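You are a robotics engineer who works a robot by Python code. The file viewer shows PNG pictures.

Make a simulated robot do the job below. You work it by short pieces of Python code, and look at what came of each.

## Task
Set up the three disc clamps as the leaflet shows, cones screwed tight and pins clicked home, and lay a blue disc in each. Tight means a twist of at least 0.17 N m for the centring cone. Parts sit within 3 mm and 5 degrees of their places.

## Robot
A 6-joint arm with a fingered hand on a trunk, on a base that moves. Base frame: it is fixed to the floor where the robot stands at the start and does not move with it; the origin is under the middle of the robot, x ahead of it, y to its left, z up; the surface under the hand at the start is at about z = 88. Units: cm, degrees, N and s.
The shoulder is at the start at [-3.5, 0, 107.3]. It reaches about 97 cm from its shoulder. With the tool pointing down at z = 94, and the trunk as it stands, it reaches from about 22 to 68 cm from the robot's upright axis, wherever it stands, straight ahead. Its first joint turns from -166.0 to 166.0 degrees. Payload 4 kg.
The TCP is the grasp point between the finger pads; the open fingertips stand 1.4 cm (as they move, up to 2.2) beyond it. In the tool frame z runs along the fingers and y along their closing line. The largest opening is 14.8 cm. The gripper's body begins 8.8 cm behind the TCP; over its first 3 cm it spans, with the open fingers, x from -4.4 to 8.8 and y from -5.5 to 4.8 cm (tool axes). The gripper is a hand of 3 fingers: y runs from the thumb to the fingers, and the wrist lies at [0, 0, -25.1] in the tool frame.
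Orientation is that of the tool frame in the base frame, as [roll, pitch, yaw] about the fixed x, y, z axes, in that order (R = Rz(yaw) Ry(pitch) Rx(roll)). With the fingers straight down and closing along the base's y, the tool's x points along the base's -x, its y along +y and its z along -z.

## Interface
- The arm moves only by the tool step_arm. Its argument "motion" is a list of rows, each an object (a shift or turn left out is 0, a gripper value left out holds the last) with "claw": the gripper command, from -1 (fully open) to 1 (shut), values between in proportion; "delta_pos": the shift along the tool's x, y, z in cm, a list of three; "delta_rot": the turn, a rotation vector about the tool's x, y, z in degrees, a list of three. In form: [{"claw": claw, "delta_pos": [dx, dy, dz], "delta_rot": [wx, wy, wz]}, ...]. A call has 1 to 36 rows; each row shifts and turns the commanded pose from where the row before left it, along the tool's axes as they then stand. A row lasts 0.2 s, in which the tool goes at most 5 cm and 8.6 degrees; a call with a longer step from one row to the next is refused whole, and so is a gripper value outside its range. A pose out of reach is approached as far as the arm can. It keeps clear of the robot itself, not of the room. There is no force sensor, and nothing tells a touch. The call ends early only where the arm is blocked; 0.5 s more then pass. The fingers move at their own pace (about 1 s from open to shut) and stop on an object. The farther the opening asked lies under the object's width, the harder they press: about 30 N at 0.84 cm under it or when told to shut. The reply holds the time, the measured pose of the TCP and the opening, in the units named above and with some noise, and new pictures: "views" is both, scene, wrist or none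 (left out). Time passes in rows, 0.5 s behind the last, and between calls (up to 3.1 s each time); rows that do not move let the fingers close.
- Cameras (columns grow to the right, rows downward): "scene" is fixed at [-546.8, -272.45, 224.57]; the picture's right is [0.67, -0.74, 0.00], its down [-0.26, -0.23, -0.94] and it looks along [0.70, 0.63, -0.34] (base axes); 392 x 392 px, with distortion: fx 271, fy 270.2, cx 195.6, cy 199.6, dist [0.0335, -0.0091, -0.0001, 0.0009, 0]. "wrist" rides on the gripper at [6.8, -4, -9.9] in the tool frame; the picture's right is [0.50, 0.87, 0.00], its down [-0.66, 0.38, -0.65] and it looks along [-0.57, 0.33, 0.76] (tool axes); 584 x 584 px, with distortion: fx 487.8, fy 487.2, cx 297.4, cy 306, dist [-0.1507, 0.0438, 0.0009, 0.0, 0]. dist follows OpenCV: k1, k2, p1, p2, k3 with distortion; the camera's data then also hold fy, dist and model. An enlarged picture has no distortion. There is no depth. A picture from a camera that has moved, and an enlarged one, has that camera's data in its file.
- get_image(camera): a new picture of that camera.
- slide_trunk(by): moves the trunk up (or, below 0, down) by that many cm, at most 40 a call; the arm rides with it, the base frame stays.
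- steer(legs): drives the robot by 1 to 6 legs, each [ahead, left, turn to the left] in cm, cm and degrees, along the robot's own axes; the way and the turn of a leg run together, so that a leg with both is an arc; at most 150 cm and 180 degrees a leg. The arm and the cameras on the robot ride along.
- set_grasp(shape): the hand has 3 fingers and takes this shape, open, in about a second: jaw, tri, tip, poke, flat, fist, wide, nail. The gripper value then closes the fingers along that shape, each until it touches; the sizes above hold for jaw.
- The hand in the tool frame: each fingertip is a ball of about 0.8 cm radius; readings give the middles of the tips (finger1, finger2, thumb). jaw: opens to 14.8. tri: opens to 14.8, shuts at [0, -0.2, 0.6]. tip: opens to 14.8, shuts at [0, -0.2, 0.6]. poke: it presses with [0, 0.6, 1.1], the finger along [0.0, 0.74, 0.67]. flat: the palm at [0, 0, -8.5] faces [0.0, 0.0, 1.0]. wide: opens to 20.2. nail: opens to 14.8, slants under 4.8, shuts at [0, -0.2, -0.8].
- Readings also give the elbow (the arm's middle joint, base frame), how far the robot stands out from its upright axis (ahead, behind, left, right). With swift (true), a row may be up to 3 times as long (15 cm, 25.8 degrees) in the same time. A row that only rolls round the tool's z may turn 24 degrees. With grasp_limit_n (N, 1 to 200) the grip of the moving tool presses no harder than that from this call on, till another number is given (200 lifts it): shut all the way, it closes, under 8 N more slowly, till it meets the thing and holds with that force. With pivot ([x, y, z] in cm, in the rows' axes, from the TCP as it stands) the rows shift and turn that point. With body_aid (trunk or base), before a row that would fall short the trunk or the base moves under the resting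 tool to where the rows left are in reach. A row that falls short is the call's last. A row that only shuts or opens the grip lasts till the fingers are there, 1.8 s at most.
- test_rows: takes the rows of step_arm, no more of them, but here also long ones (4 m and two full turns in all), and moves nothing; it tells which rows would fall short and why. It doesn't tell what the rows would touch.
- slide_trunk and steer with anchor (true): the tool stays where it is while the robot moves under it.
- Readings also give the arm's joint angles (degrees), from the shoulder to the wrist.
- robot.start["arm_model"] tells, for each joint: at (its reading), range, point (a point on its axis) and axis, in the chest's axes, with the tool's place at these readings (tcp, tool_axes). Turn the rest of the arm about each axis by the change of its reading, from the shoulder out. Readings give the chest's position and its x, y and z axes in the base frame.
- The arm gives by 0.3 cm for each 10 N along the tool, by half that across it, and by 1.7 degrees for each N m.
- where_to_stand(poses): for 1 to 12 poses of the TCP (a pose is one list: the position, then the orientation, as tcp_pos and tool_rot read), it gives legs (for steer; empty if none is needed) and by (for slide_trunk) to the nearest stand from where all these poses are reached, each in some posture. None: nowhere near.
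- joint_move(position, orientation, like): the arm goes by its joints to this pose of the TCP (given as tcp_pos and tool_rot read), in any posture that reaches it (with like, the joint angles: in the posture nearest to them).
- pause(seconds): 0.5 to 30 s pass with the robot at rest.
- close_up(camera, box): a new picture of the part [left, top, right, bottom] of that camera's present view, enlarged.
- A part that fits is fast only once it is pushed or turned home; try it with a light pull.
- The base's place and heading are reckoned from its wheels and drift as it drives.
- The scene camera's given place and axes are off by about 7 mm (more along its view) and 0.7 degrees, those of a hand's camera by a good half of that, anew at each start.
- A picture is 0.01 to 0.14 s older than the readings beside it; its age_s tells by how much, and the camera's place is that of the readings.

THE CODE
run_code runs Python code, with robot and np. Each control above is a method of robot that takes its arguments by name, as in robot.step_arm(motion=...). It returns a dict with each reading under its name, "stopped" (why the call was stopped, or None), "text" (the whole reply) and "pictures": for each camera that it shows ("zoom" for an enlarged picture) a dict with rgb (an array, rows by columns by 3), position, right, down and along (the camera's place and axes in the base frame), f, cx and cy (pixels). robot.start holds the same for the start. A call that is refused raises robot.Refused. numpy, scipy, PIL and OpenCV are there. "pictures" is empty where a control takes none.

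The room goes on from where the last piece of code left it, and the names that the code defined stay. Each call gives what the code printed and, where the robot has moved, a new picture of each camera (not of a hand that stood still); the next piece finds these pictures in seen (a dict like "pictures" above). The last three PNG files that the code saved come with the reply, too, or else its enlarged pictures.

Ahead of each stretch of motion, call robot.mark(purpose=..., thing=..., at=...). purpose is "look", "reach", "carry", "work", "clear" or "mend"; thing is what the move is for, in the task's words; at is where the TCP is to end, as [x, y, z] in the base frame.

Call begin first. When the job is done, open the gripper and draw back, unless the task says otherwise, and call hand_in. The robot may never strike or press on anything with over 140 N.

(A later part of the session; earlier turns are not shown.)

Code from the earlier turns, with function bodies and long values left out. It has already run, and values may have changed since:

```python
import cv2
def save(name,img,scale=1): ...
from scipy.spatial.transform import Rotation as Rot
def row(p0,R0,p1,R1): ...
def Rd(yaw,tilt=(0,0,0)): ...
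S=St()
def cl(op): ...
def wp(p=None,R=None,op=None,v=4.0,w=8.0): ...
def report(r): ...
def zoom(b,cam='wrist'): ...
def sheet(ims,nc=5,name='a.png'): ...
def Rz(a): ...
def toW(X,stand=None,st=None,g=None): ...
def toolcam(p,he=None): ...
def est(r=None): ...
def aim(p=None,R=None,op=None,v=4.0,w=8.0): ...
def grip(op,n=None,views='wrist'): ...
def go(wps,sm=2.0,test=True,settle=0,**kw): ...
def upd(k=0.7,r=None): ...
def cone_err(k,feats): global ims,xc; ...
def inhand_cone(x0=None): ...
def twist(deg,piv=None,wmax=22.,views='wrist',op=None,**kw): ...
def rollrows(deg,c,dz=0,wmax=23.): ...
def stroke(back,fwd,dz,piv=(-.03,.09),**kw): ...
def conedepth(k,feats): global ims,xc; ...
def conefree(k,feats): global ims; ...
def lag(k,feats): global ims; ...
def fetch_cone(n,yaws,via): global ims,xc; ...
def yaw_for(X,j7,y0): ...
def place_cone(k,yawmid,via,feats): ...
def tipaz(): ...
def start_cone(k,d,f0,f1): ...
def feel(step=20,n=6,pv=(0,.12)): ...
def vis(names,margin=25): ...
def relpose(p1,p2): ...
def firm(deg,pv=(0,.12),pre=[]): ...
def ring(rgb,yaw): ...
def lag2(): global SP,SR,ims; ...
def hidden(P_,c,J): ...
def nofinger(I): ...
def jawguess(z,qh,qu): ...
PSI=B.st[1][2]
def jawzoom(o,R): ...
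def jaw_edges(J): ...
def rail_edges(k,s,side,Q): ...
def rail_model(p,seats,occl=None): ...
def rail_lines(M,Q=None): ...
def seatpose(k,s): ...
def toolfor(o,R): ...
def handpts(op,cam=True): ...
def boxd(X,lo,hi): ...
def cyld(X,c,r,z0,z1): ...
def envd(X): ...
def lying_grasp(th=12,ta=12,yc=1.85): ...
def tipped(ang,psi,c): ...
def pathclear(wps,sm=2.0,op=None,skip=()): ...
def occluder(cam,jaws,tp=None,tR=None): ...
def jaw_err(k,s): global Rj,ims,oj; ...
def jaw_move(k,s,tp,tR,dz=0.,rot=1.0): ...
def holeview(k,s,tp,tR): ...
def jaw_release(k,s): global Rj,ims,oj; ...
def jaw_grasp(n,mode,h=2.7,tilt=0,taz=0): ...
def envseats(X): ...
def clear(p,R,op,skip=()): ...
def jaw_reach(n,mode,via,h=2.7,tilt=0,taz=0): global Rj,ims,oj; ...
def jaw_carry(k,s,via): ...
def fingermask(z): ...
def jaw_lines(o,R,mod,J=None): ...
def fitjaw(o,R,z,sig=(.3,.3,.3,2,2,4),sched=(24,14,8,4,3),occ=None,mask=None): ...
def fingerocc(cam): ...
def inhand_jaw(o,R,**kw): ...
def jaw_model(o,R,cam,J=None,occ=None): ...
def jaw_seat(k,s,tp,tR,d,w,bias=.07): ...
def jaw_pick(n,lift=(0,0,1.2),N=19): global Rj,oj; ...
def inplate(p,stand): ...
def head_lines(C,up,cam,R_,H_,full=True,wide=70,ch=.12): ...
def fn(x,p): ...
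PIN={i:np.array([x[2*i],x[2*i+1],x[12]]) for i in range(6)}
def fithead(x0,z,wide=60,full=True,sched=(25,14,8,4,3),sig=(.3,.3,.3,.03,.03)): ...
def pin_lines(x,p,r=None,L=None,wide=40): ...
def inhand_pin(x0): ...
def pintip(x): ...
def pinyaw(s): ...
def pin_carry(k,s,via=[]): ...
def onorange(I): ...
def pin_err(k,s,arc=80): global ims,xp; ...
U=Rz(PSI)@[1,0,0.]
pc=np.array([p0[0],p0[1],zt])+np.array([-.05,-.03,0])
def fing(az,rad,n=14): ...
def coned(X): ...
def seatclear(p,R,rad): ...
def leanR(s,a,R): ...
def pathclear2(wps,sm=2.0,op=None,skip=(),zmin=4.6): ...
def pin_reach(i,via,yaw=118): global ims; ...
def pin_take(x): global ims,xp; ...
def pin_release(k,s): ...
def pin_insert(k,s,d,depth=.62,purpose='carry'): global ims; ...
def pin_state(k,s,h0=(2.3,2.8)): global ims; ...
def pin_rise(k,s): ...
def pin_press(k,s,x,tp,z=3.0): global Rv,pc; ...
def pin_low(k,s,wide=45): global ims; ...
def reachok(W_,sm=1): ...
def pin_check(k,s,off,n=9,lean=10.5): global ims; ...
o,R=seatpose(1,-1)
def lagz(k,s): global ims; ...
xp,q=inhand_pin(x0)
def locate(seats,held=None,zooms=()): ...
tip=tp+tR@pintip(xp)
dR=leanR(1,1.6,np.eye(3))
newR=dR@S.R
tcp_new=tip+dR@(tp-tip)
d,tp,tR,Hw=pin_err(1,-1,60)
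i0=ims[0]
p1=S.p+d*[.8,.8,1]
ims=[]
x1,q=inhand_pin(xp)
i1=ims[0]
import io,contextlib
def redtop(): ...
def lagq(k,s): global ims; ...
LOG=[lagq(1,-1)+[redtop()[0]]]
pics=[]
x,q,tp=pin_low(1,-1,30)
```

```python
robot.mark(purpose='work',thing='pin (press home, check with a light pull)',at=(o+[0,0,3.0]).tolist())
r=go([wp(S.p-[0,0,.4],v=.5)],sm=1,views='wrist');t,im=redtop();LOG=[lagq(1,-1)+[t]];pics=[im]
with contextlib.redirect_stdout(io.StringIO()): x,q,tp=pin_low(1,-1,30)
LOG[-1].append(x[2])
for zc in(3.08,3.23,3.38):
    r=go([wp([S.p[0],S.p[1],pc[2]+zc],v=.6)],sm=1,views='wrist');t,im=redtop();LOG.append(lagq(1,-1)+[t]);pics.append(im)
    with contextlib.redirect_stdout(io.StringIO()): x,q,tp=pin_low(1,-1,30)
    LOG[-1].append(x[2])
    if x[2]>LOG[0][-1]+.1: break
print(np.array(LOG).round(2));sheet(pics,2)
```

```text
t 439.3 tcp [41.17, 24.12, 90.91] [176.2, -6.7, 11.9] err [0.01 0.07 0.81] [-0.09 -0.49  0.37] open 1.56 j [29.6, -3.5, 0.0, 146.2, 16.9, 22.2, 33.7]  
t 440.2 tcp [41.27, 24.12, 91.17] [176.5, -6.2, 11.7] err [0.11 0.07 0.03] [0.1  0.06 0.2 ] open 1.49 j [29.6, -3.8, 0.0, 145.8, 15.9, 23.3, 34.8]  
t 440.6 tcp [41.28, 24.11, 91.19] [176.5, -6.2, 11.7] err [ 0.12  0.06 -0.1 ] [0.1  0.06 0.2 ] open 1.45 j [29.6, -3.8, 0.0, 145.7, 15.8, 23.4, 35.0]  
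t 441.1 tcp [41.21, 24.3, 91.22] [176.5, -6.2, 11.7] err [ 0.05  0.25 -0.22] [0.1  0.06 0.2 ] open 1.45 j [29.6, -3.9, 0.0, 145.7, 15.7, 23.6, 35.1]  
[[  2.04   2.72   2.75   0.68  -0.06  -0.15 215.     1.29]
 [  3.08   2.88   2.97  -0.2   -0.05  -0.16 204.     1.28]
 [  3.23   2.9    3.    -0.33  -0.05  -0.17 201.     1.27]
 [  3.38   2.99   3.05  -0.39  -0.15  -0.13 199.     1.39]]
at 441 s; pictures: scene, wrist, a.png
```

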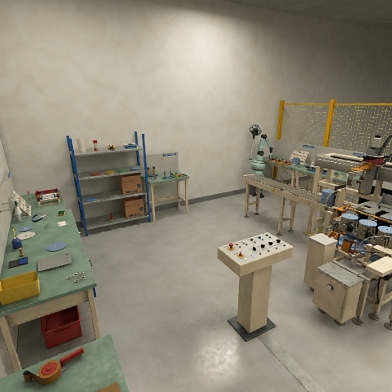

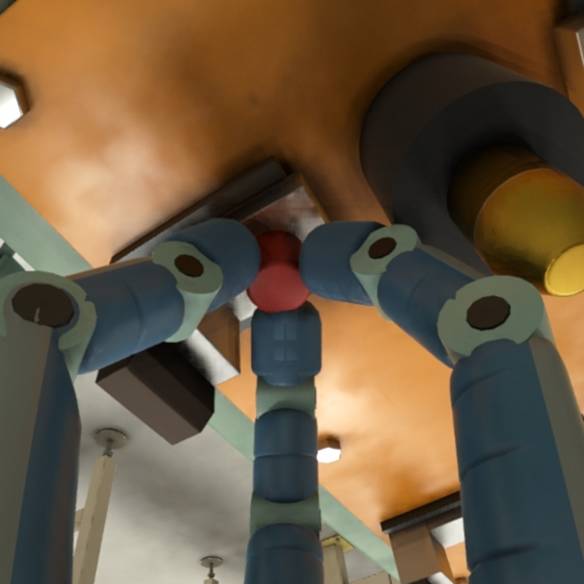

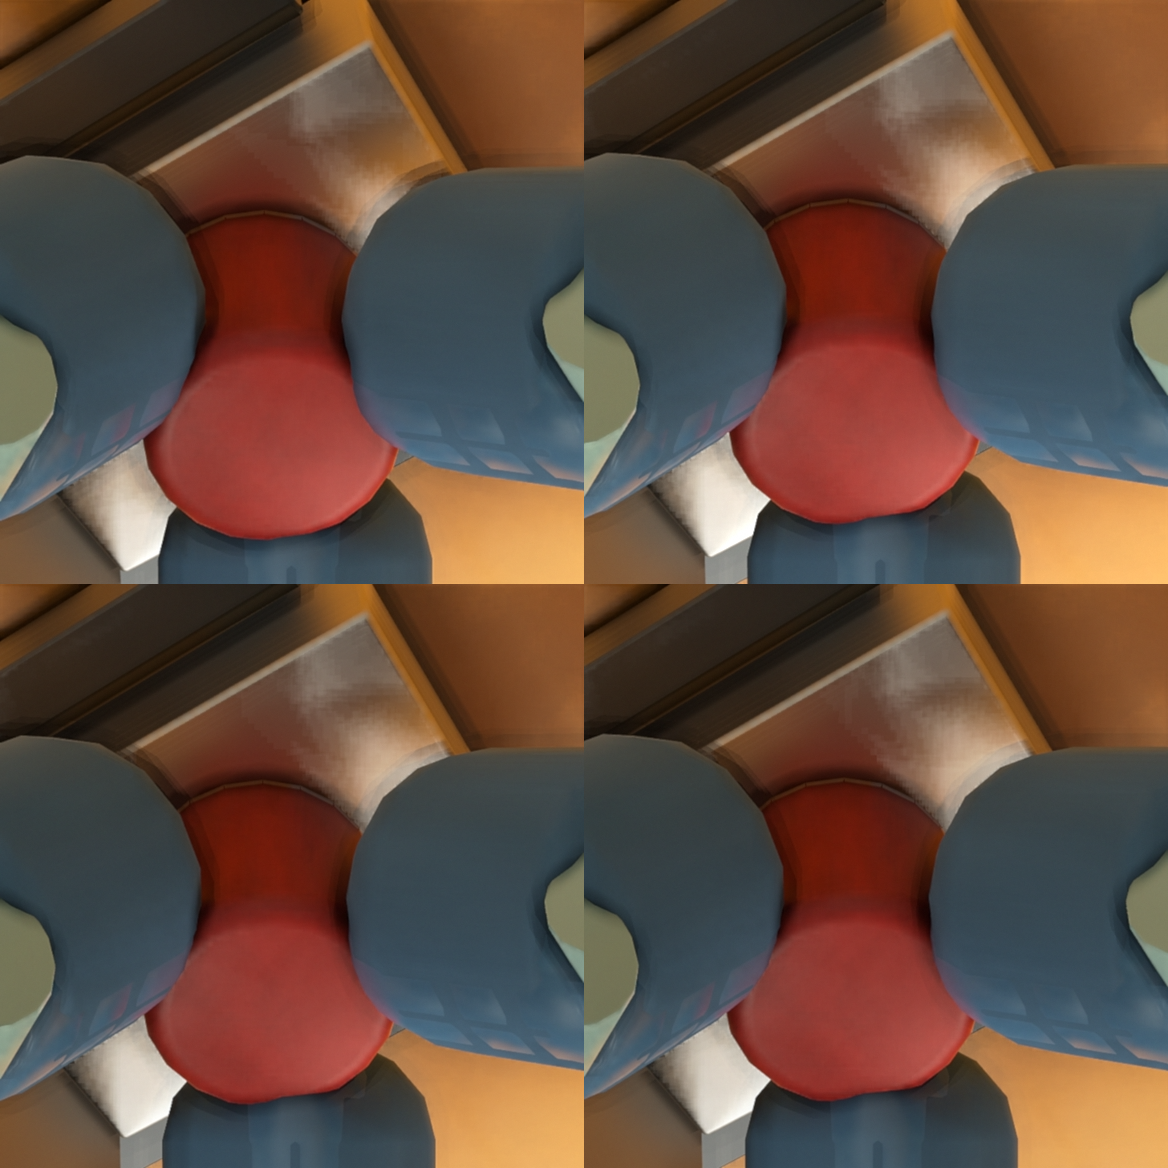

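```python
r=robot.get_image(camera='wrist');print(r.keys())
t,im=redtop();print(t)
A=[pics[0],pics[2],im]
sheet([cv2.resize(a[20:260,120:420],None,fx=2,fy=2,interpolation=cv2.INTER_CUBIC) for a in A])
print(r['text'][:600])
```

```text
dict_keys(['stopped', 'text', 'taken', 'pictures'])
199
taken
at 441 s; pictures: a.png
```

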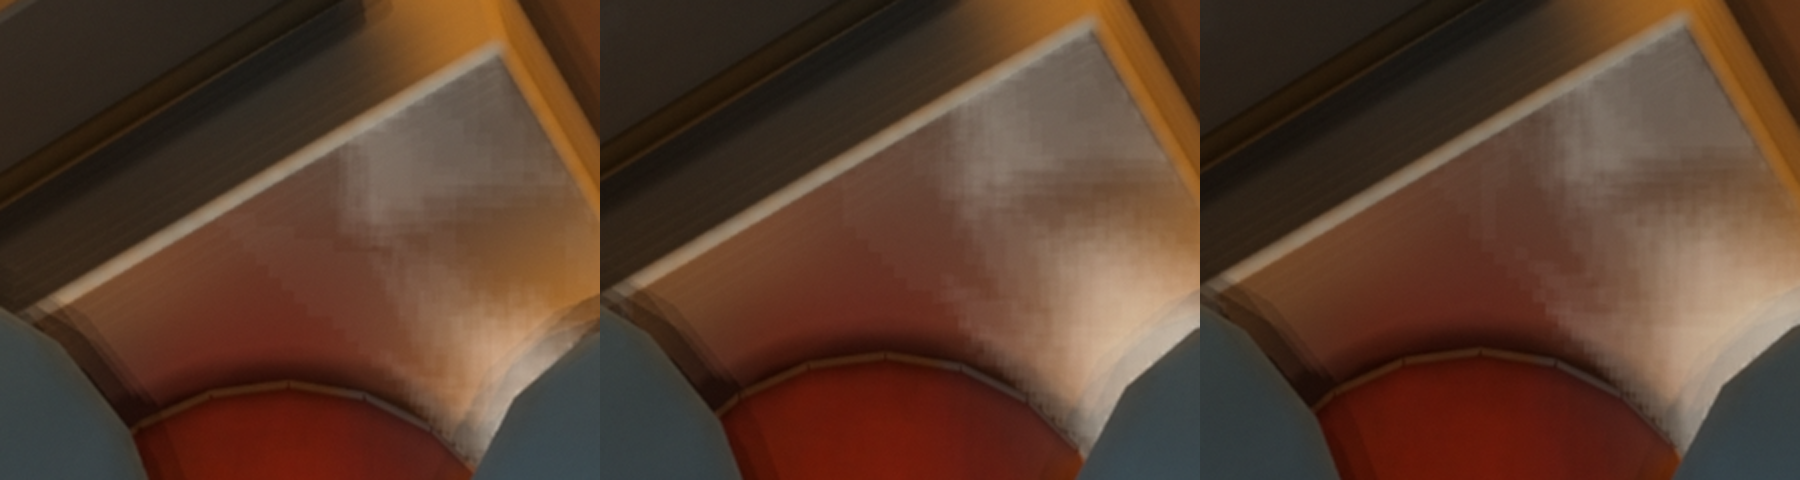

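```python
robot.mark(purpose='clear',thing='pin',at=(o+[0,0,8]).tolist())
r=go([wp([S.p[0],S.p[1],pc[2]+2.9],v=.6)],sm=1,views='none');r=grip(1.9,views='none')
r=go([wp(S.p+[0,0,1.6],v=1.2)],sm=1,views='wrist');pe,Re=upd()
x,q,tp=pin_low(1,-1,40);sheet(ims)
```

```text
t 441.8 tcp [41.1, 24.06, 91.13] [176.4, -6.3, 11.7] err [-0.06  0.01  0.17] [ 0.02 -0.06  0.19] open 1.44 j [29.6, -3.7, 0.0, 145.8, 15.9, 23.1, 34.8]  
t 442.5 tcp [41.1, 24.07, 91.1] [176.4, -6.3, 11.7] err [-0.06  0.02  0.14] [ 0.02 -0.06  0.19] open 1.87 j [29.6, -3.6, 0.0, 145.8, 16.1, 23.0, 34.6]  
 tips [[1.3, 0.69, 0.48], [-1.32, 0.8, 0.71], [-0.05, -1.8, 0.54]]
t 443.5 tcp [41.16, 24.09, 92.62] [176.6, -6.3, 11.8] err [0.   0.04 0.06] [ 0.22 -0.02  0.31] open 1.92 j [29.8, -6.2, 0.0, 145.1, 14.3, 26.4, 36.4]  
 est [41.17 24.14 92.61] [176.58, -6.27, 11.74] resid [-0.03  0.   -0.  ] [ 0.13 -0.25  0.16]
 locate [-0.    0.02 -0.08] 0.9 [([0.02, 0.06, -0.02], 0.78), ([-0.0, 0.02, -0.08], 0.9), ([0.02, 0.07, 0.01], 0.83)]
head bottom [-0.    0.    1.31] 0.92
at 443 s; pictures: scene, wrist, a.png
```

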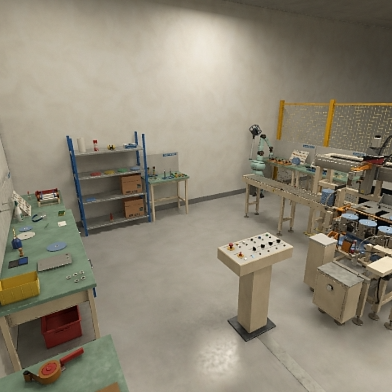

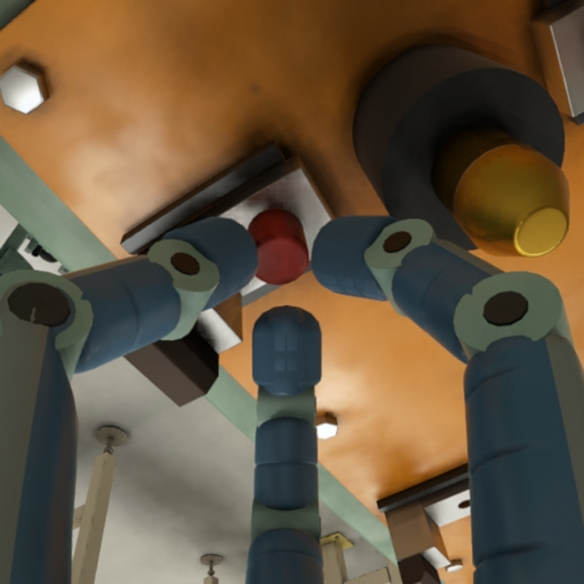

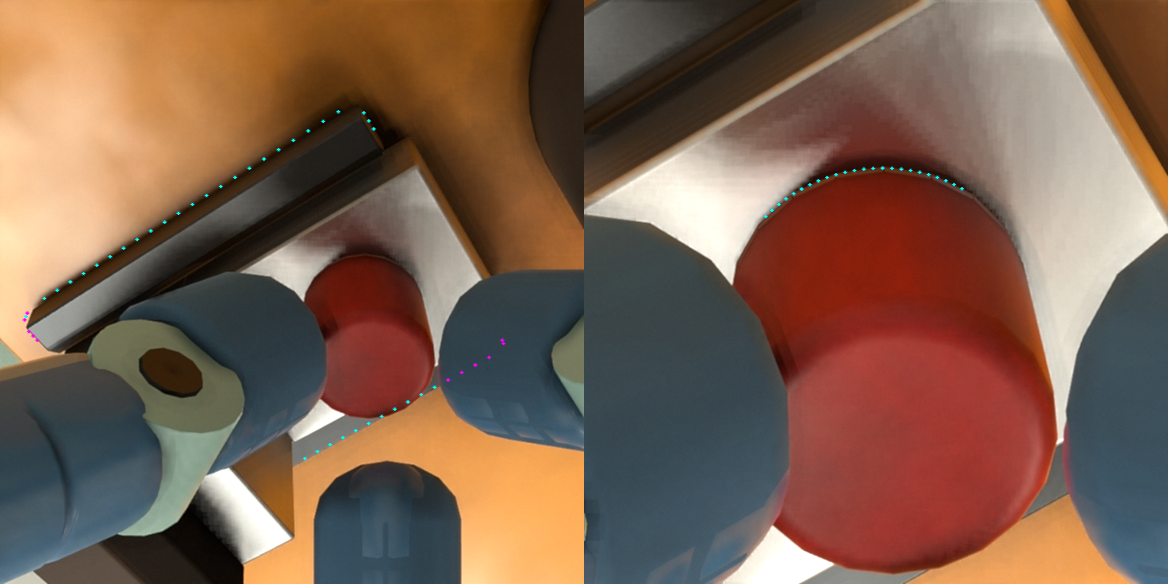

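```python
def seatR(s,lean=7.5): return leanR(s,lean,Rd(pinyaw(s)))
o,R=seatpose(1,1);Rl=seatR(1);X=o+.04*U
W_=[wp(S.p+[0,0,5.8],v=3),aim(X+[0,0,10.3],Rl,op=1.8,v=3.5),aim(X+[0,0,4.6],v=2)];print(pathclear2(W_),reachok(W_,1.5))
robot.mark(purpose='reach',thing='pin (check with a light pull)',at=(X+[0,0,2.9]).tolist())
r=go(W_,sm=1.5,views='wrist',settle=1);pe,Re=upd()
x,q,tp=pin_low(1,1,35);print((tp-o).round(2));sheet(ims)
```

```text
{'cones': 0.2, 'seat1-1': 0.5, 'seat1+1': 0.2} every row is in reach
t 446.6 tcp [52.27, 20.84, 92.69] [-172.4, 0.0, 71.0] err [ 0.    0.41 -0.04] [ 0.13  0.29 -0.13] open 1.98 j [24.7, 14.9, 0.0, 112.9, 4.1, 51.1, -8.9]  
 est [52.24 20.78 92.7 ] [-172.36, -0.01, 71.03] resid [-0.05  0.26 -0.09] [ 0.06  0.13 -0.23]
 locate [ 0.03 -0.03 -0.04] 0.95 [([0.03, -0.03, -0.04], 0.95), ([0.03, -0.03, -0.05], 0.95), ([0.03, -0.02, -0.03], 0.95)]
head bottom [0.01 0.   1.19] 0.92
[0.02 0.22 4.47]
at 447 s; pictures: scene, wrist, a.png
```

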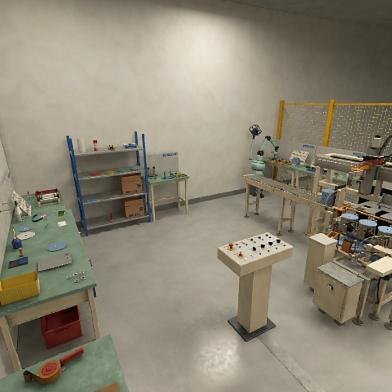

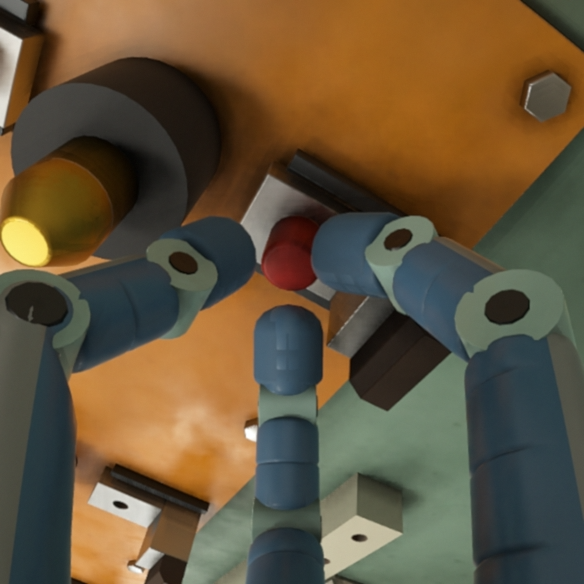

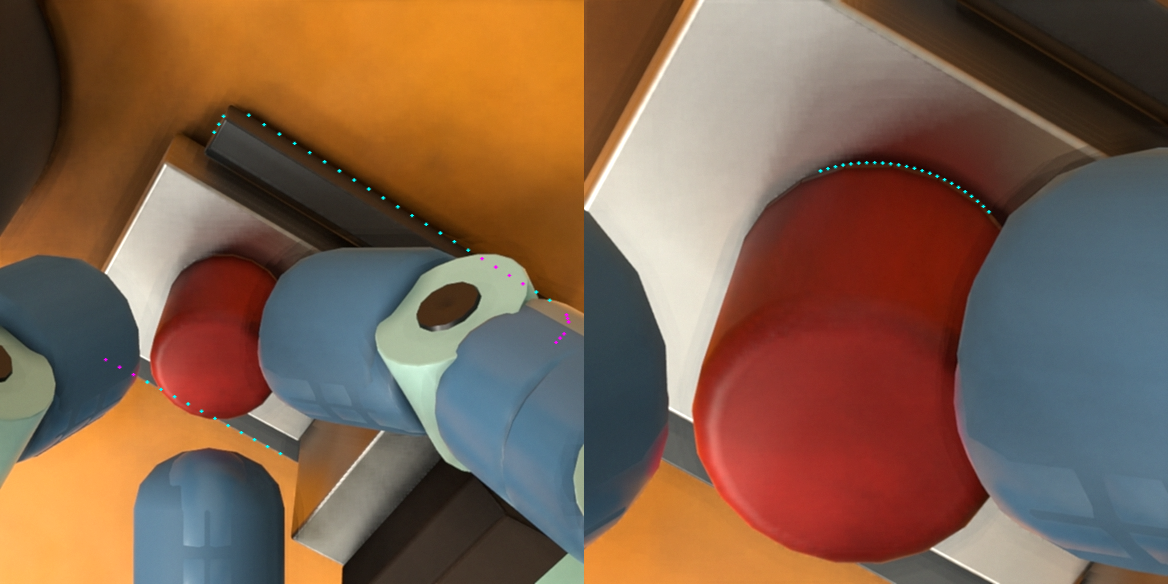

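```python
def shift(a,b,box):
    x0,y0,x1,y1=box;g=lambda im:cv2.GaussianBlur(np.hypot(*np.gradient(cv2.GaussianBlur(im.astype(np.float32),(0,0),1.2),axis=(0,1))).sum(2),(0,0),1)
    A=g(a)[y0:y1,x0:x1];Bm=g(b);m=40;Y0=max(0,y0-m);X0=max(0,x0-m);res=cv2.matchTemplate(Bm[Y0:y1+m,X0:x1+m],A,cv2.TM_CCOEFF_NORMED);_,v,_,(x,y)=cv2.minMaxLoc(res);return np.array([x+X0-x0,y+Y0-y0]),round(v,2)
def pin_test(k,s,zn,press=.75,pull=.43):
    # zn: commanded z at which the held, seated pin is unloaded
    o,R=seatpose(k,s);robot.mark(purpose='work',thing='pin (press home, check with a light pull)',at=(o+[0,0,2.9]).tolist());out=[];pics=[]
    for dz in(-press,pull):
        r=go([wp([S.p[0],S.p[1],zn+dz],v=.6)],sm=1,views='wrist',settle=1);pe,Re=est();t,_=redtop();out.append([dz,pe[2]-o[2],(pe-S.p-S.Ep)[2],t]);pics.append(zoom([200,140,380,320])['rgb'])
    print(np.array(out).round(2));sheet(pics);return pics
r=go([wp(S.p+(X-tp)*[1,1,0]+[0,0,-.3],op=1.49,v=.6),wp(S.p+(X+[0,0,2.88]-tp),v=.8)],sm=1,views='none');pe,Re=est();print(r['fingertips'],'give',(pe-(S.p+S.Ep)).round(2),'z',round(pe[2]-o[2],2))
r=grip(None,9);pe,Re=est();print('give',(pe-(S.p+S.Ep)).round(2),'z',round(pe[2]-o[2],2),redtop()[0]);zn=S.p[2]
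save('a.png',zoom([200,140,380,320])['rgb'])
```

```text
t 447.8 tcp [52.16, 20.26, 91.14] [-172.4, 0.0, 71.0] err [-0.12  0.06 -0.01] [ 0.13  0.29 -0.13] open 1.45 j [25.0, 16.6, 0.0, 113.2, 4.3, 48.9, -9.5]  
[[1.43, 0.92, 0.67], [-1.44, 0.81, 0.55], [-0.02, -1.51, 0.59]] give [-0.06 -0.17  0.02] z 2.96
t 448.5 tcp [52.19, 20.24, 91.12] [-172.5, 0.0, 71.0] err [-0.09  0.04 -0.03] [ 0.1   0.2  -0.13] open 1.36 j [25.0, 16.6, 0.0, 113.3, 4.3, 48.9, -9.4]  
 tips [[1.39, 0.83, 0.57], [-1.09, 0.54, 0.62], [-0.03, -1.53, 0.59]]
give [-0.02 -0.16 -0.01] z 2.94 227
at 448 s; pictures: scene, wrist, a.png
```

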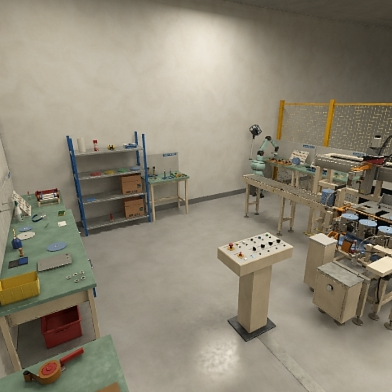

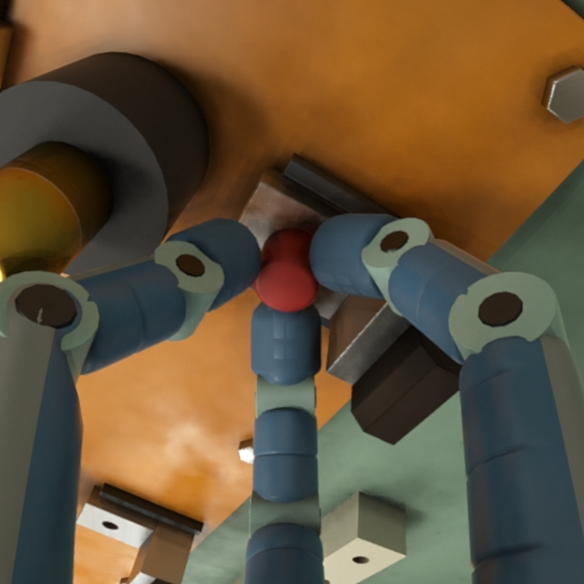

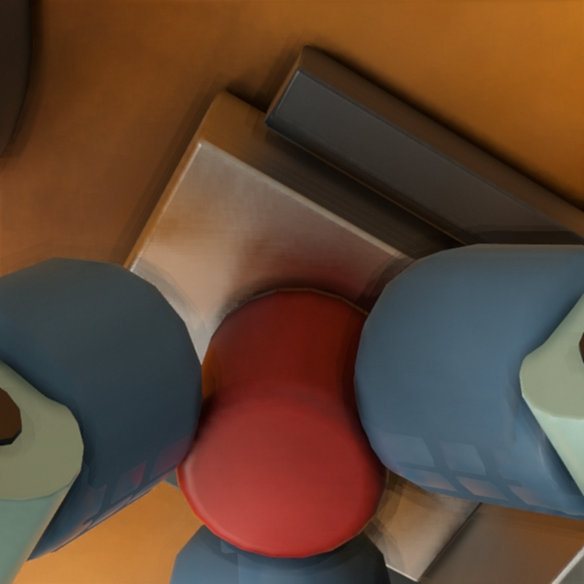

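```python
i0=zoom([200,140,380,320])['rgb']
pics=pin_test(1,1,zn,press=.7,pull=.45)
for a in pics: print('jaw',shift(i0,a,(170,110,300,200)),'head',shift(i0,a,(235,270,335,320)))
```

```text
t 449.4 tcp [52.25, 20.33, 90.82] [-172.5, 0.1, 71.1] err [-0.03  0.13  0.37] [ 0.    0.23 -0.03] open 1.44 j [24.9, 17.0, 0.0, 113.2, 4.3, 48.5, -9.5]  
t 450.3 tcp [52.29, 20.29, 91.24] [-172.4, 0.0, 71.0] err [ 0.01  0.09 -0.36] [ 0.13  0.29 -0.13] open 1.34 j [25.0, 16.6, 0.0, 113.2, 4.3, 49.1, -9.4]  
[[ -0.7    2.69   0.44 220.  ]
 [  0.45   3.    -0.4  230.  ]]
jaw (array([-11,  12]), 0.98) head (array([-10,  13]), 0.96)
jaw (array([-2,  2]), 0.98) head (array([-2,  1]), 0.95)
at 450 s; pictures: scene, wrist, a.png
```

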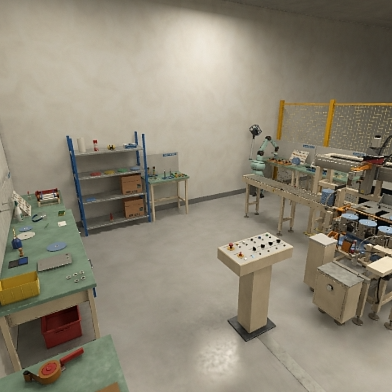

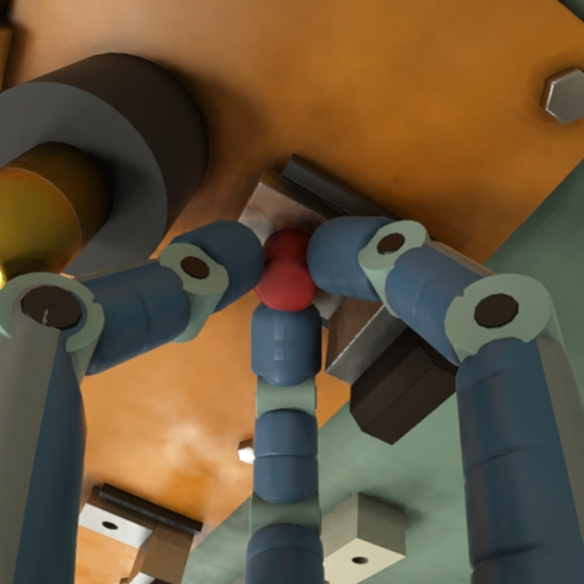

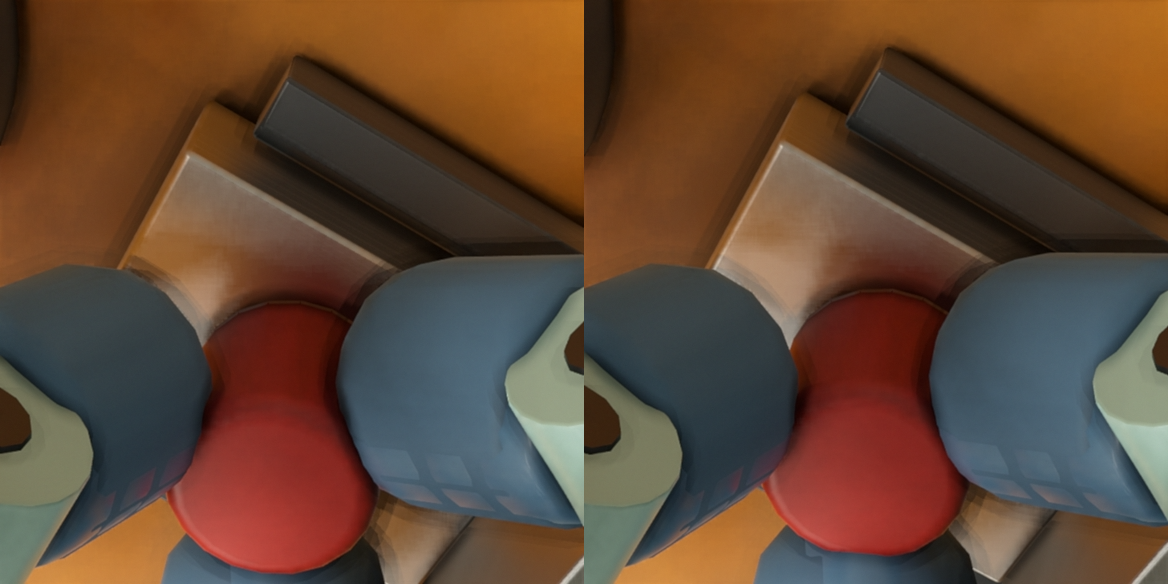

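```python
def pin_letgo(k,s,zn):
    o,R=seatpose(k,s);robot.mark(purpose='clear',thing='pin',at=(o+[0,0,9]).tolist())
    p1=np.array([S.p[0],S.p[1],zn]);rw=row(S.p,S.R,p1,S.R);rw['claw']=1.0;c=cl(1.9)
    r=robot.step_arm(motion=[rw,dict(claw=c)],views='none');S.p=p1;S.claw=c;report(r);assert not r['stopped'] and r['opening']>1.65
    return [wp(S.p+[0,0,1.5],v=1.3),wp(S.p+[0,0,6.8],v=3.5)]
def pin_reach(i,s,via,yaw=118):
    global ims
    R=Rz(PSI+yaw-pinyaw(s))@seatR(s,7.);X=toW(PIN[i])+[0,0,1.72-.35]-R@[0,0,.35]
    W_=via+[aim(X+[0,0,6],R,op=2.4),aim(X,R,v=1.5)];c=pathclear2(W_,skip=('pins',));print(c);assert min(list(c.values())+[9])>-.05
    robot.mark(purpose='reach',thing='pin',at=X.tolist())
    r=go(W_,sm=1.5,views='wrist',settle=1);pe,Re=upd();n=Re.T@[0,0,1.]
    z=toolcam(zoom([215,190,355,330]));x,q,o=fithead(np.r_[Re.T@(toW(PIN[i])-pe),-n[:2]/n[2]],z,sig=(.2,.2,.1,.003,.003));ims=[o[0]];print('head',x.round(2),round(q,2),'exp',(Re.T@(toW(PIN[i])-pe)).round(2));return x,q
via=pin_letgo(1,1,zn)
x,q=pin_reach(3,1,via);sheet(ims)
```

```text
t 451.5 tcp [52.3, 20.27, 91.08] [-172.5, 0.0, 71.0] err [ 0.02  0.07 -0.07] [ 0.1   0.2  -0.13] open 1.86 j [24.9, 16.8, 0.0, 113.1, 4.3, 48.9, -9.4]  
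{'cones': 1.1, 'seat1+1': 1.4, 'table': 3.0}
t 454.8 tcp [56.94, -5.5, 90.44] [-173.2, -0.1, 99.5] err [-0.01  0.1  -0.3 ] [0.24 0.05 0.32] open 2.3 j [44.0, 41.9, 0.0, 70.3, 1.4, 65.0, -54.4]  
 est [56.95 -5.43 90.52] [-173.14, -0.16, 99.48] resid [ 0.01 -0.1  -0.21] [ 0.18 -0.12  0.23]
head [ 0.12  0.16  1.65  0.   -0.12] 0.88 exp [0.09 0.14 1.5 ]
at 455 s; pictures: scene, wrist, a.png
```

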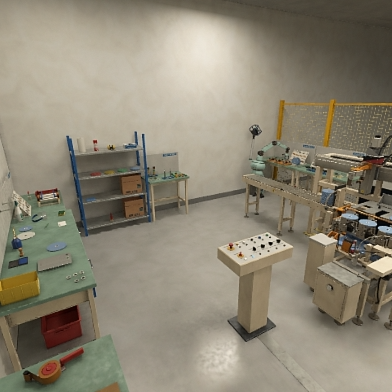

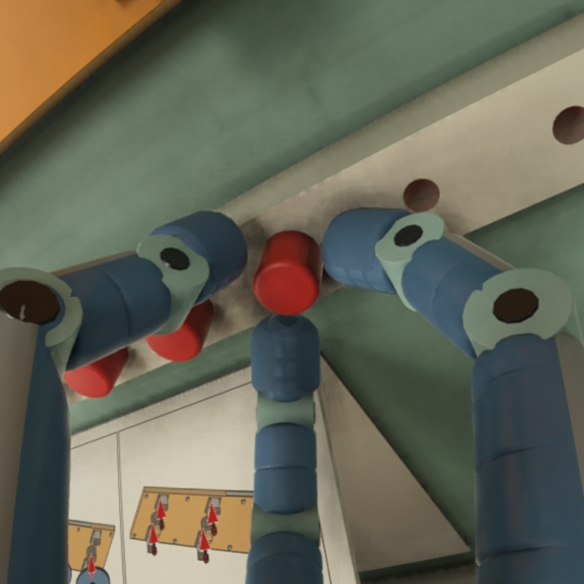

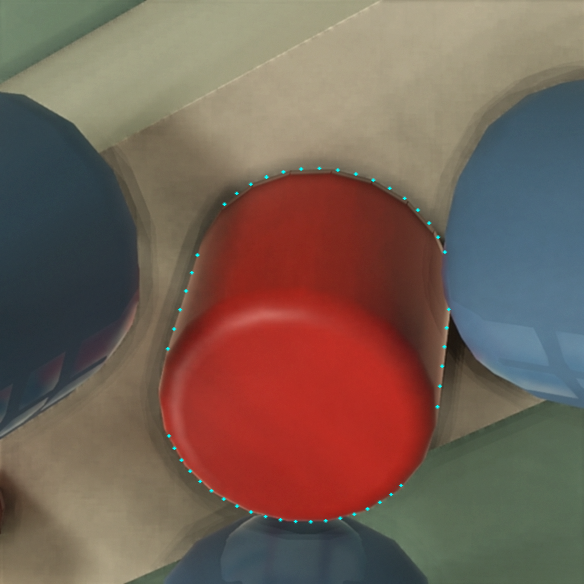

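```python
def pin_take(x):
    global ims,xp
    z=toolcam(zoom([215,190,355,330]));x,q,o_=fithead(x,z,sig=(.1,.1,.1,.003,.003));print('now',x.round(2),round(q,2))
    tgt=np.array([-.06,.03,.35])-1.44*np.array([x[3],x[4],-1]);dt=x[:3]-tgt;print('shift',dt.round(2));assert np.linalg.norm(dt)<.45;dt*=.8
    p1=S.p+S.R@dt;rw=row(S.p,S.R,p1,S.R);rw['claw']=S.claw
    r=robot.step_arm(motion=[rw,dict(claw=1.0)],grasp_limit_n=7,views='none');S.p=p1;S.claw=1.0;report(r)
    r=grip(None,10,views='wrist');assert .9<r['opening']<1.7
    z=toolcam(zoom([215,190,355,330]));x,q,o_=fithead(np.r_[tgt,x[3:]],z,wide=35,full=False,sig=(.1,.1,.1,.003,.003));print('held',x.round(2),round(q,2))
    robot.mark(purpose='carry',thing='pin',at=(S.p+S.Ep+[0,0,3.4]).tolist())
    r=go([wp(S.p+[0,0,3.4],v=1.5)],sm=1,views='wrist');print(r['fingertips']);ims=[];xp,q=inhand_pin(x);print(xp.round(3),round(q,2));assert q>.55 and np.abs(xp[3:]-x[3:]).max()<.08
    return ims[0]
i0=pin_take(x);sheet([i0])
```

```text
now [ 0.03  0.2   1.76  0.   -0.12] 0.77
shift [ 0.1  -0.   -0.03]
t 455.9 tcp [56.9, -5.37, 90.53] [-173.2, -0.1, 99.5] err [-0.03  0.15 -0.24] [0.24 0.05 0.32] open 1.26 j [43.9, 41.7, 0.0, 70.7, 1.4, 64.8, -54.3]  
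t 456.2 tcp [56.89, -5.36, 90.52] [-173.2, -0.1, 99.5] err [-0.04  0.16 -0.25] [0.24 0.05 0.32] open 1.31 j [43.9, 41.7, 0.0, 70.7, 1.4, 64.8, -54.3]  
 tips [[1.12, 0.6, 0.61], [-1.35, 0.68, 0.62], [0.02, -1.5, 0.62]]
held [-0.15  0.19  1.63  0.   -0.12] 0.88
t 457.4 tcp [56.93, -5.23, 93.86] [-173.2, -0.1, 99.5] err [-0.    0.29 -0.31] [0.24 0.05 0.32] open 1.35 j [44.3, 39.4, 0.0, 69.0, 1.4, 68.7, -54.6]  
[[1.12, 0.6, 0.61], [-1.35, 0.68, 0.62], [0.04, -1.5, 0.59]]
[-0.144  0.173  1.605 -0.016 -0.074] 0.85
at 457 s; pictures: scene, wrist, a.png
```

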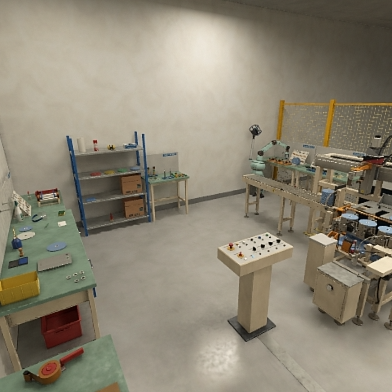

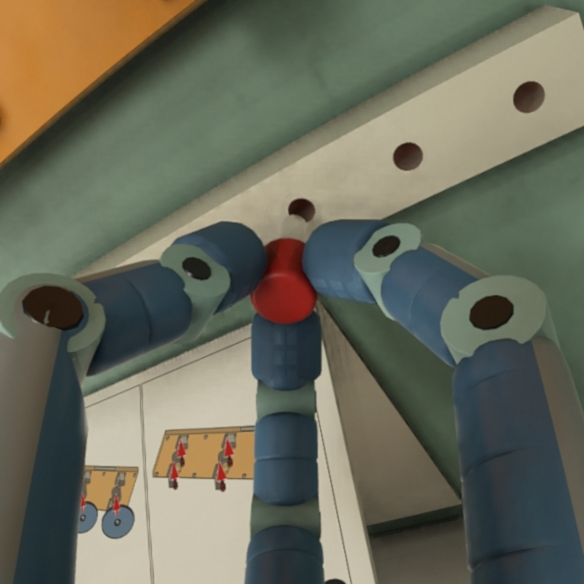

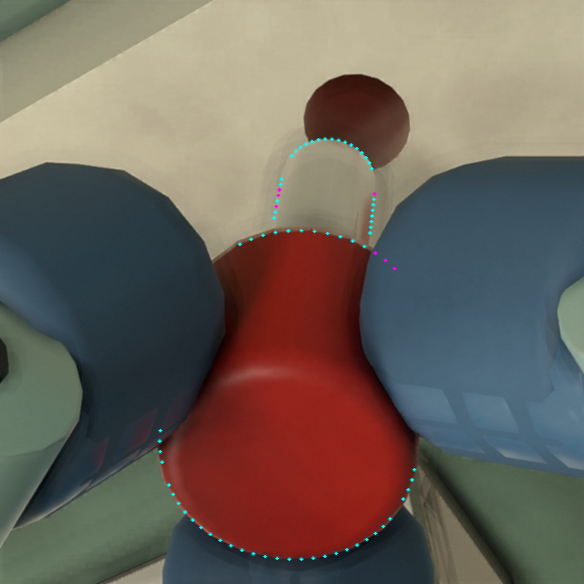

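```python
def pin_carry(k,s,via=[]):
    o,R=seatpose(k,s);Rt=seatR(s,7.);up=Rt@np.r_[xp[3:],-1];up/=np.linalg.norm(up);Rt=Rot.from_rotvec(.75*np.cross(up,[0,0,1.])).as_matrix()@Rt
    X=o+[0,0,1.2]-Rt@pintip(xp);pe,Re=est();zc=toW([0,0,10.6])[2]
    W_=[aim([pe[0],pe[1],zc-1.5],v=3)]+via+[aim([X[0],X[1],zc+.6],Rt,v=3),aim(X+[0,0,.55],Rt,v=1.6)];print(pathclear(W_,op=1.2))
    robot.mark(purpose='carry',thing='pin',at=X.tolist())
    r=go(W_,sm=1.5,views='wrist',settle=1);upd();return pin_err(k,s)
d,tp,tR,Hw=pin_carry(2,1);sheet(ims)
```

```text
{'pins': 2.3, 'cones': 0.7, 'seat2+1': 1.1}
t 459.9 tcp [45.57, 0.99, 93.93] [-175.1, 0.8, 71.2] err [ 0.02  0.4  -0.11] [0.05 0.2  0.09] open 1.3 j [49.8, 22.4, 0.0, 101.3, 5.1, 53.8, -34.4]  
 est [45.51  0.92 93.96] [-175.1, 0.82, 71.21] resid [-0.03  0.13  0.08] [-0.13  0.01 -0.04]
 locate [ 0.06 -0.16 -0.02] 0.92 [([0.06, -0.16, -0.02], 0.92), ([0.11, 0.13, 0.08], 0.9), ([0.06, -0.16, -0.01], 0.9)]
 pin [-0.18   0.167  1.592  0.008 -0.11 ] 0.89 hole-seat [-0.04 -0.    1.2 ] 0.98 d [-0.116  0.158 -0.626] axis [-0.015  0.027  1.006]
at 460 s; pictures: scene, wrist, a.png
```

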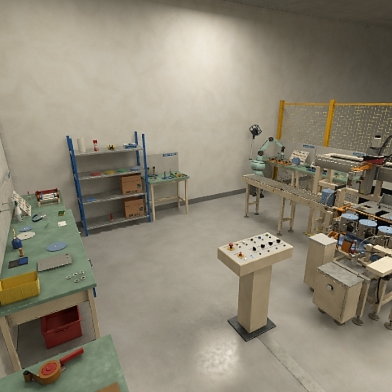

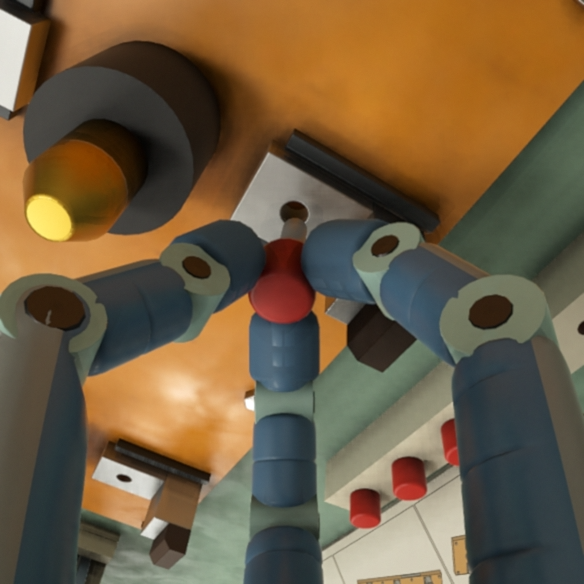

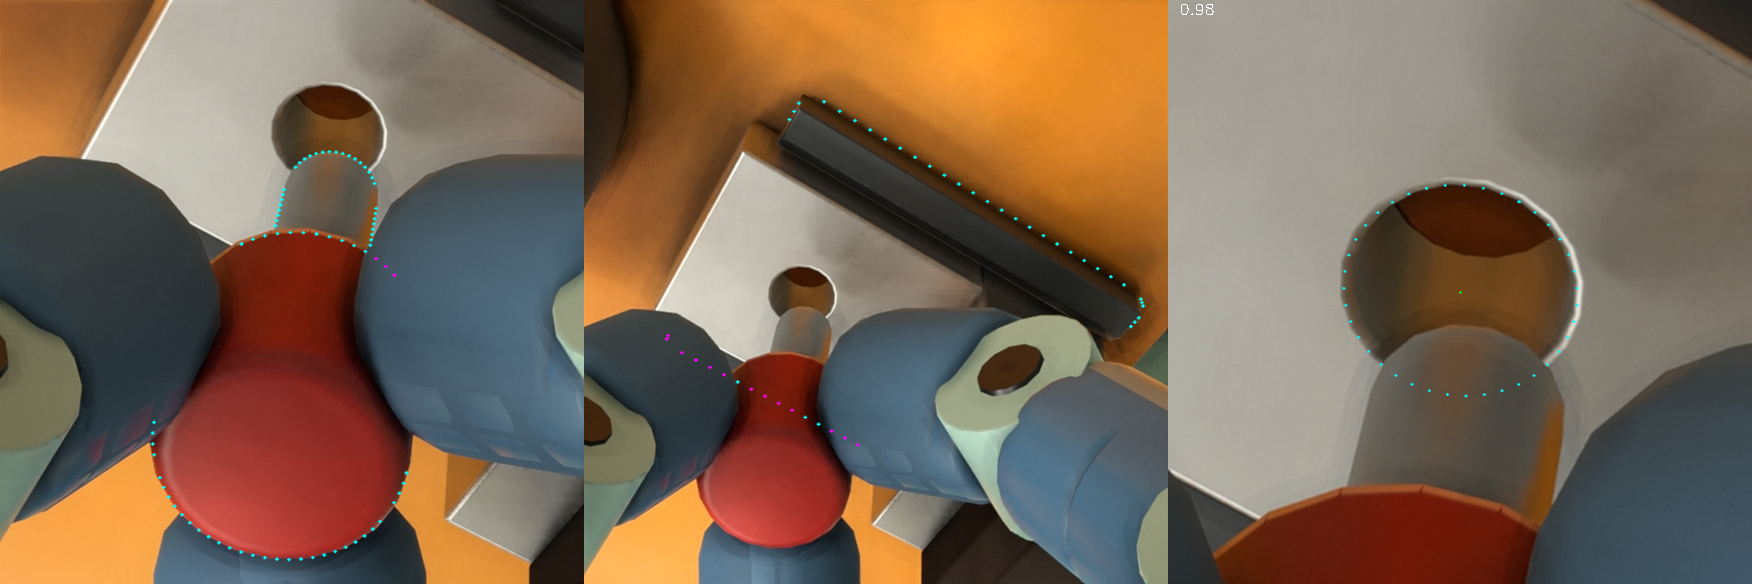

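```python
def pin_insert(k,s,depth=.62,purpose='carry'):
    global ims
    o,R=seatpose(k,s);d,tp,tR,Hw=pin_err(k,s);robot.mark(purpose=purpose,thing='pin',at=(S.p+S.Ep+d-[0,0,depth]).tolist())
    keep=[];up=tR@np.r_[xp[3:],-1];up/=np.linalg.norm(up);rv=np.cross(up,[0,0,1.])
    if np.linalg.norm(d[:2])>.06 or np.linalg.norm(rv)>.02:
        dR=Rot.from_rotvec(.85*rv).as_matrix();tip=tp+tR@pintip(xp);p1=S.p+(tip+dR@(tp-tip)-tp)+d*[.85,.85,1]+[0,0,.27]
        r=go([wp(p1,dR@S.R,v=.7)],sm=1,views='wrist',settle=1);d,tp,tR,Hw=pin_err(k,s,60);keep=[ims[0]]
    assert np.linalg.norm(d[:2])<.17
    p1=S.p+d*[.8,.8,1]
    r=go([wp(p1+[0,0,.12],v=.5),wp(p1-[0,0,depth],v=.45)],sm=1,views='wrist');ims=[];x1,q=inhand_pin(xp);print('in hand',x1.round(3),round(q,2),'moved',(x1-xp).round(2));ims=keep+ims
    return abs(x1[2]-xp[2])<.17 and np.abs(x1[3:]-xp[3:]).max()<.06
print(pin_insert(2,1));sheet(ims)
```

```text
locate [ 0.07 -0.16 -0.02] 0.93 [([0.07, -0.16, -0.02], 0.93), ([0.1, 0.13, 0.1], 0.88), ([0.06, -0.16, -0.01], 0.92)]
 pin [-0.178  0.166  1.589  0.009 -0.11 ] 0.89 hole-seat [-0.04 -0.    1.2 ] 0.96 d [-0.115  0.157 -0.629] axis [-0.015  0.028  1.006]
t 460.7 tcp [45.48, 0.83, 93.39] [-173.9, -0.3, 71.3] err [-0.02  0.2  -0.29] [0.13 0.24 0.19] open 1.3 j [50.1, 23.7, 0.0, 100.1, 5.5, 55.5, -35.0]  
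 locate [-0.01 -0.04  0.02] 0.91 [([-0.01, -0.03, 0.03], 0.91), ([-0.01, -0.04, 0.02], 0.91), ([-0.03, -0.02, 0.07], 0.89)]
 pin [-0.177  0.165  1.589  0.008 -0.111] 0.87 hole-seat [-0.03 -0.    1.2 ] 1.0 d [ 0.083  0.015 -0.165] axis [-0.003  0.003  1.006]
t 461.8 tcp [45.55, 0.86, 92.83] [-173.9, -0.3, 71.3] err [-0.02  0.22 -0.07] [0.13 0.24 0.19] open 1.3 j [49.9, 24.3, 0.0, 100.3, 5.5, 54.6, -34.9]  
in hand [-0.156  0.143  1.508  0.052 -0.124] 0.72 moved [ 0.02 -0.02 -0.08  0.04 -0.01]
True
at 462 s; pictures: scene, wrist, a.png
```

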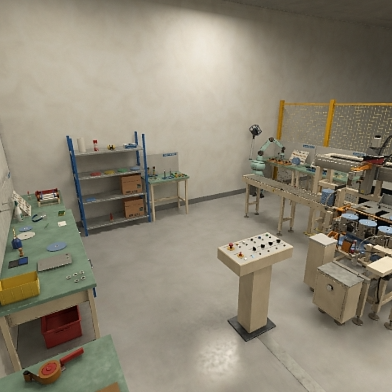

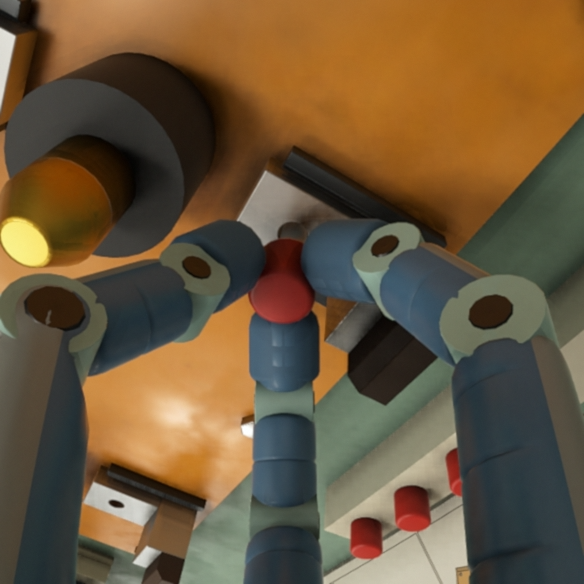

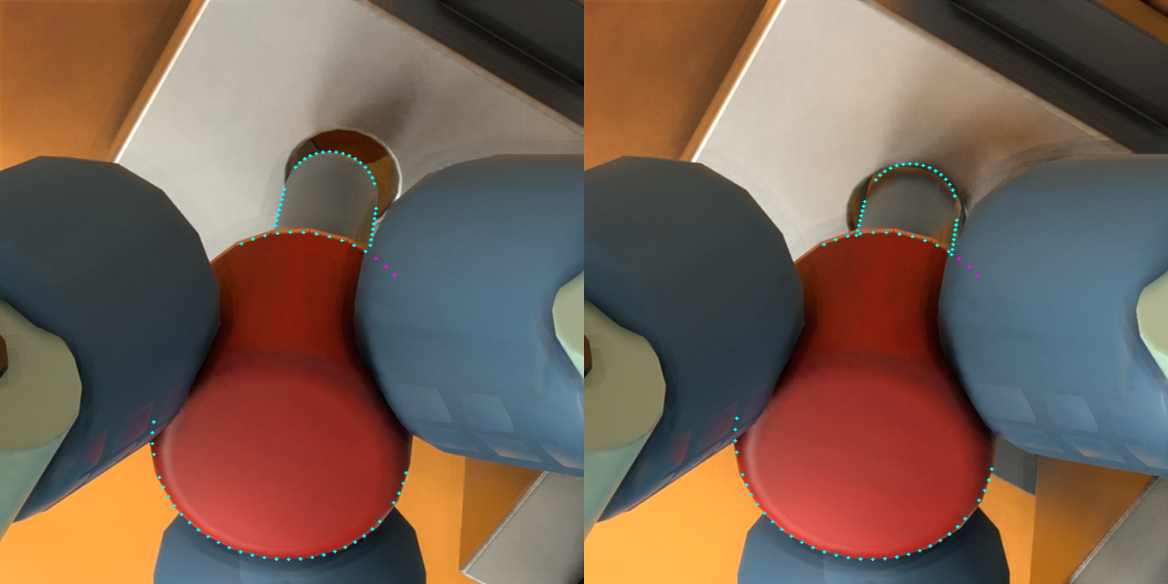

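```python
def pin_home(k,s):
    global zn,ims,ipress
    o,R=seatpose(k,s);ims=[];tp,tR,q2=locate([(a,b) for a in(1,2,3) for b in(1,-1)],None,[(o+R@[1,0,0],4.5)]);pe,Re=est();hb=(tR@xp[:3])[2]
    zn=S.p[2]+(o[2]+1.2-hb-.1-.5*(tp[2]+pe[2]));print('to go',round(zn-S.p[2],2))
    robot.mark(purpose='work',thing='pin (press home)',at=(o+[0,0,1.2-hb]).tolist())
    r=go([wp([S.p[0],S.p[1],zn-.65],v=.6)],sm=1,views='wrist',settle=1);pe,Re=est();print(r['fingertips'],'give',(pe-(S.p+S.Ep)).round(2),'z',round(pe[2]-o[2],2))
    ipress=zoom([200,140,380,320])['rgb'];x,q,tp=pin_low(k,s,30);print((tp-o).round(2));sheet([ipress,ims[-1]]);return x,q
x,q=pin_home(2,1)
```

```text
locate [ 0.03 -0.03 -0.  ] 0.96 [([0.03, -0.03, -0.0], 0.96), ([0.03, -0.04, -0.02], 0.94), ([-0.0, 0.04, 0.24], 0.85)]
to go -1.89
t 463.3 tcp [45.62, 0.87, 90.79] [-174.2, -0.2, 71.2] err [0.05 0.23 0.43] [-0.06 -0.01  0.08] open 1.38 j [49.6, 26.2, 0.0, 101.0, 5.7, 51.8, -34.9]  
[[1.23, 0.6, 0.46], [-1.27, 0.62, 0.51], [0.02, -1.43, 0.6]] give [ 0.05 -0.12  0.55] z 2.62
 locate [-0.01 -0.06 -0.07] 0.91 [([-0.01, -0.06, -0.09], 0.9), ([-0.01, -0.08, -0.11], 0.88), ([-0.01, -0.06, -0.07], 0.91)]
head bottom [0.   0.   1.13] 0.95
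[0.08 0.11 2.55]
at 463 s; pictures: scene, wrist, a.png
```

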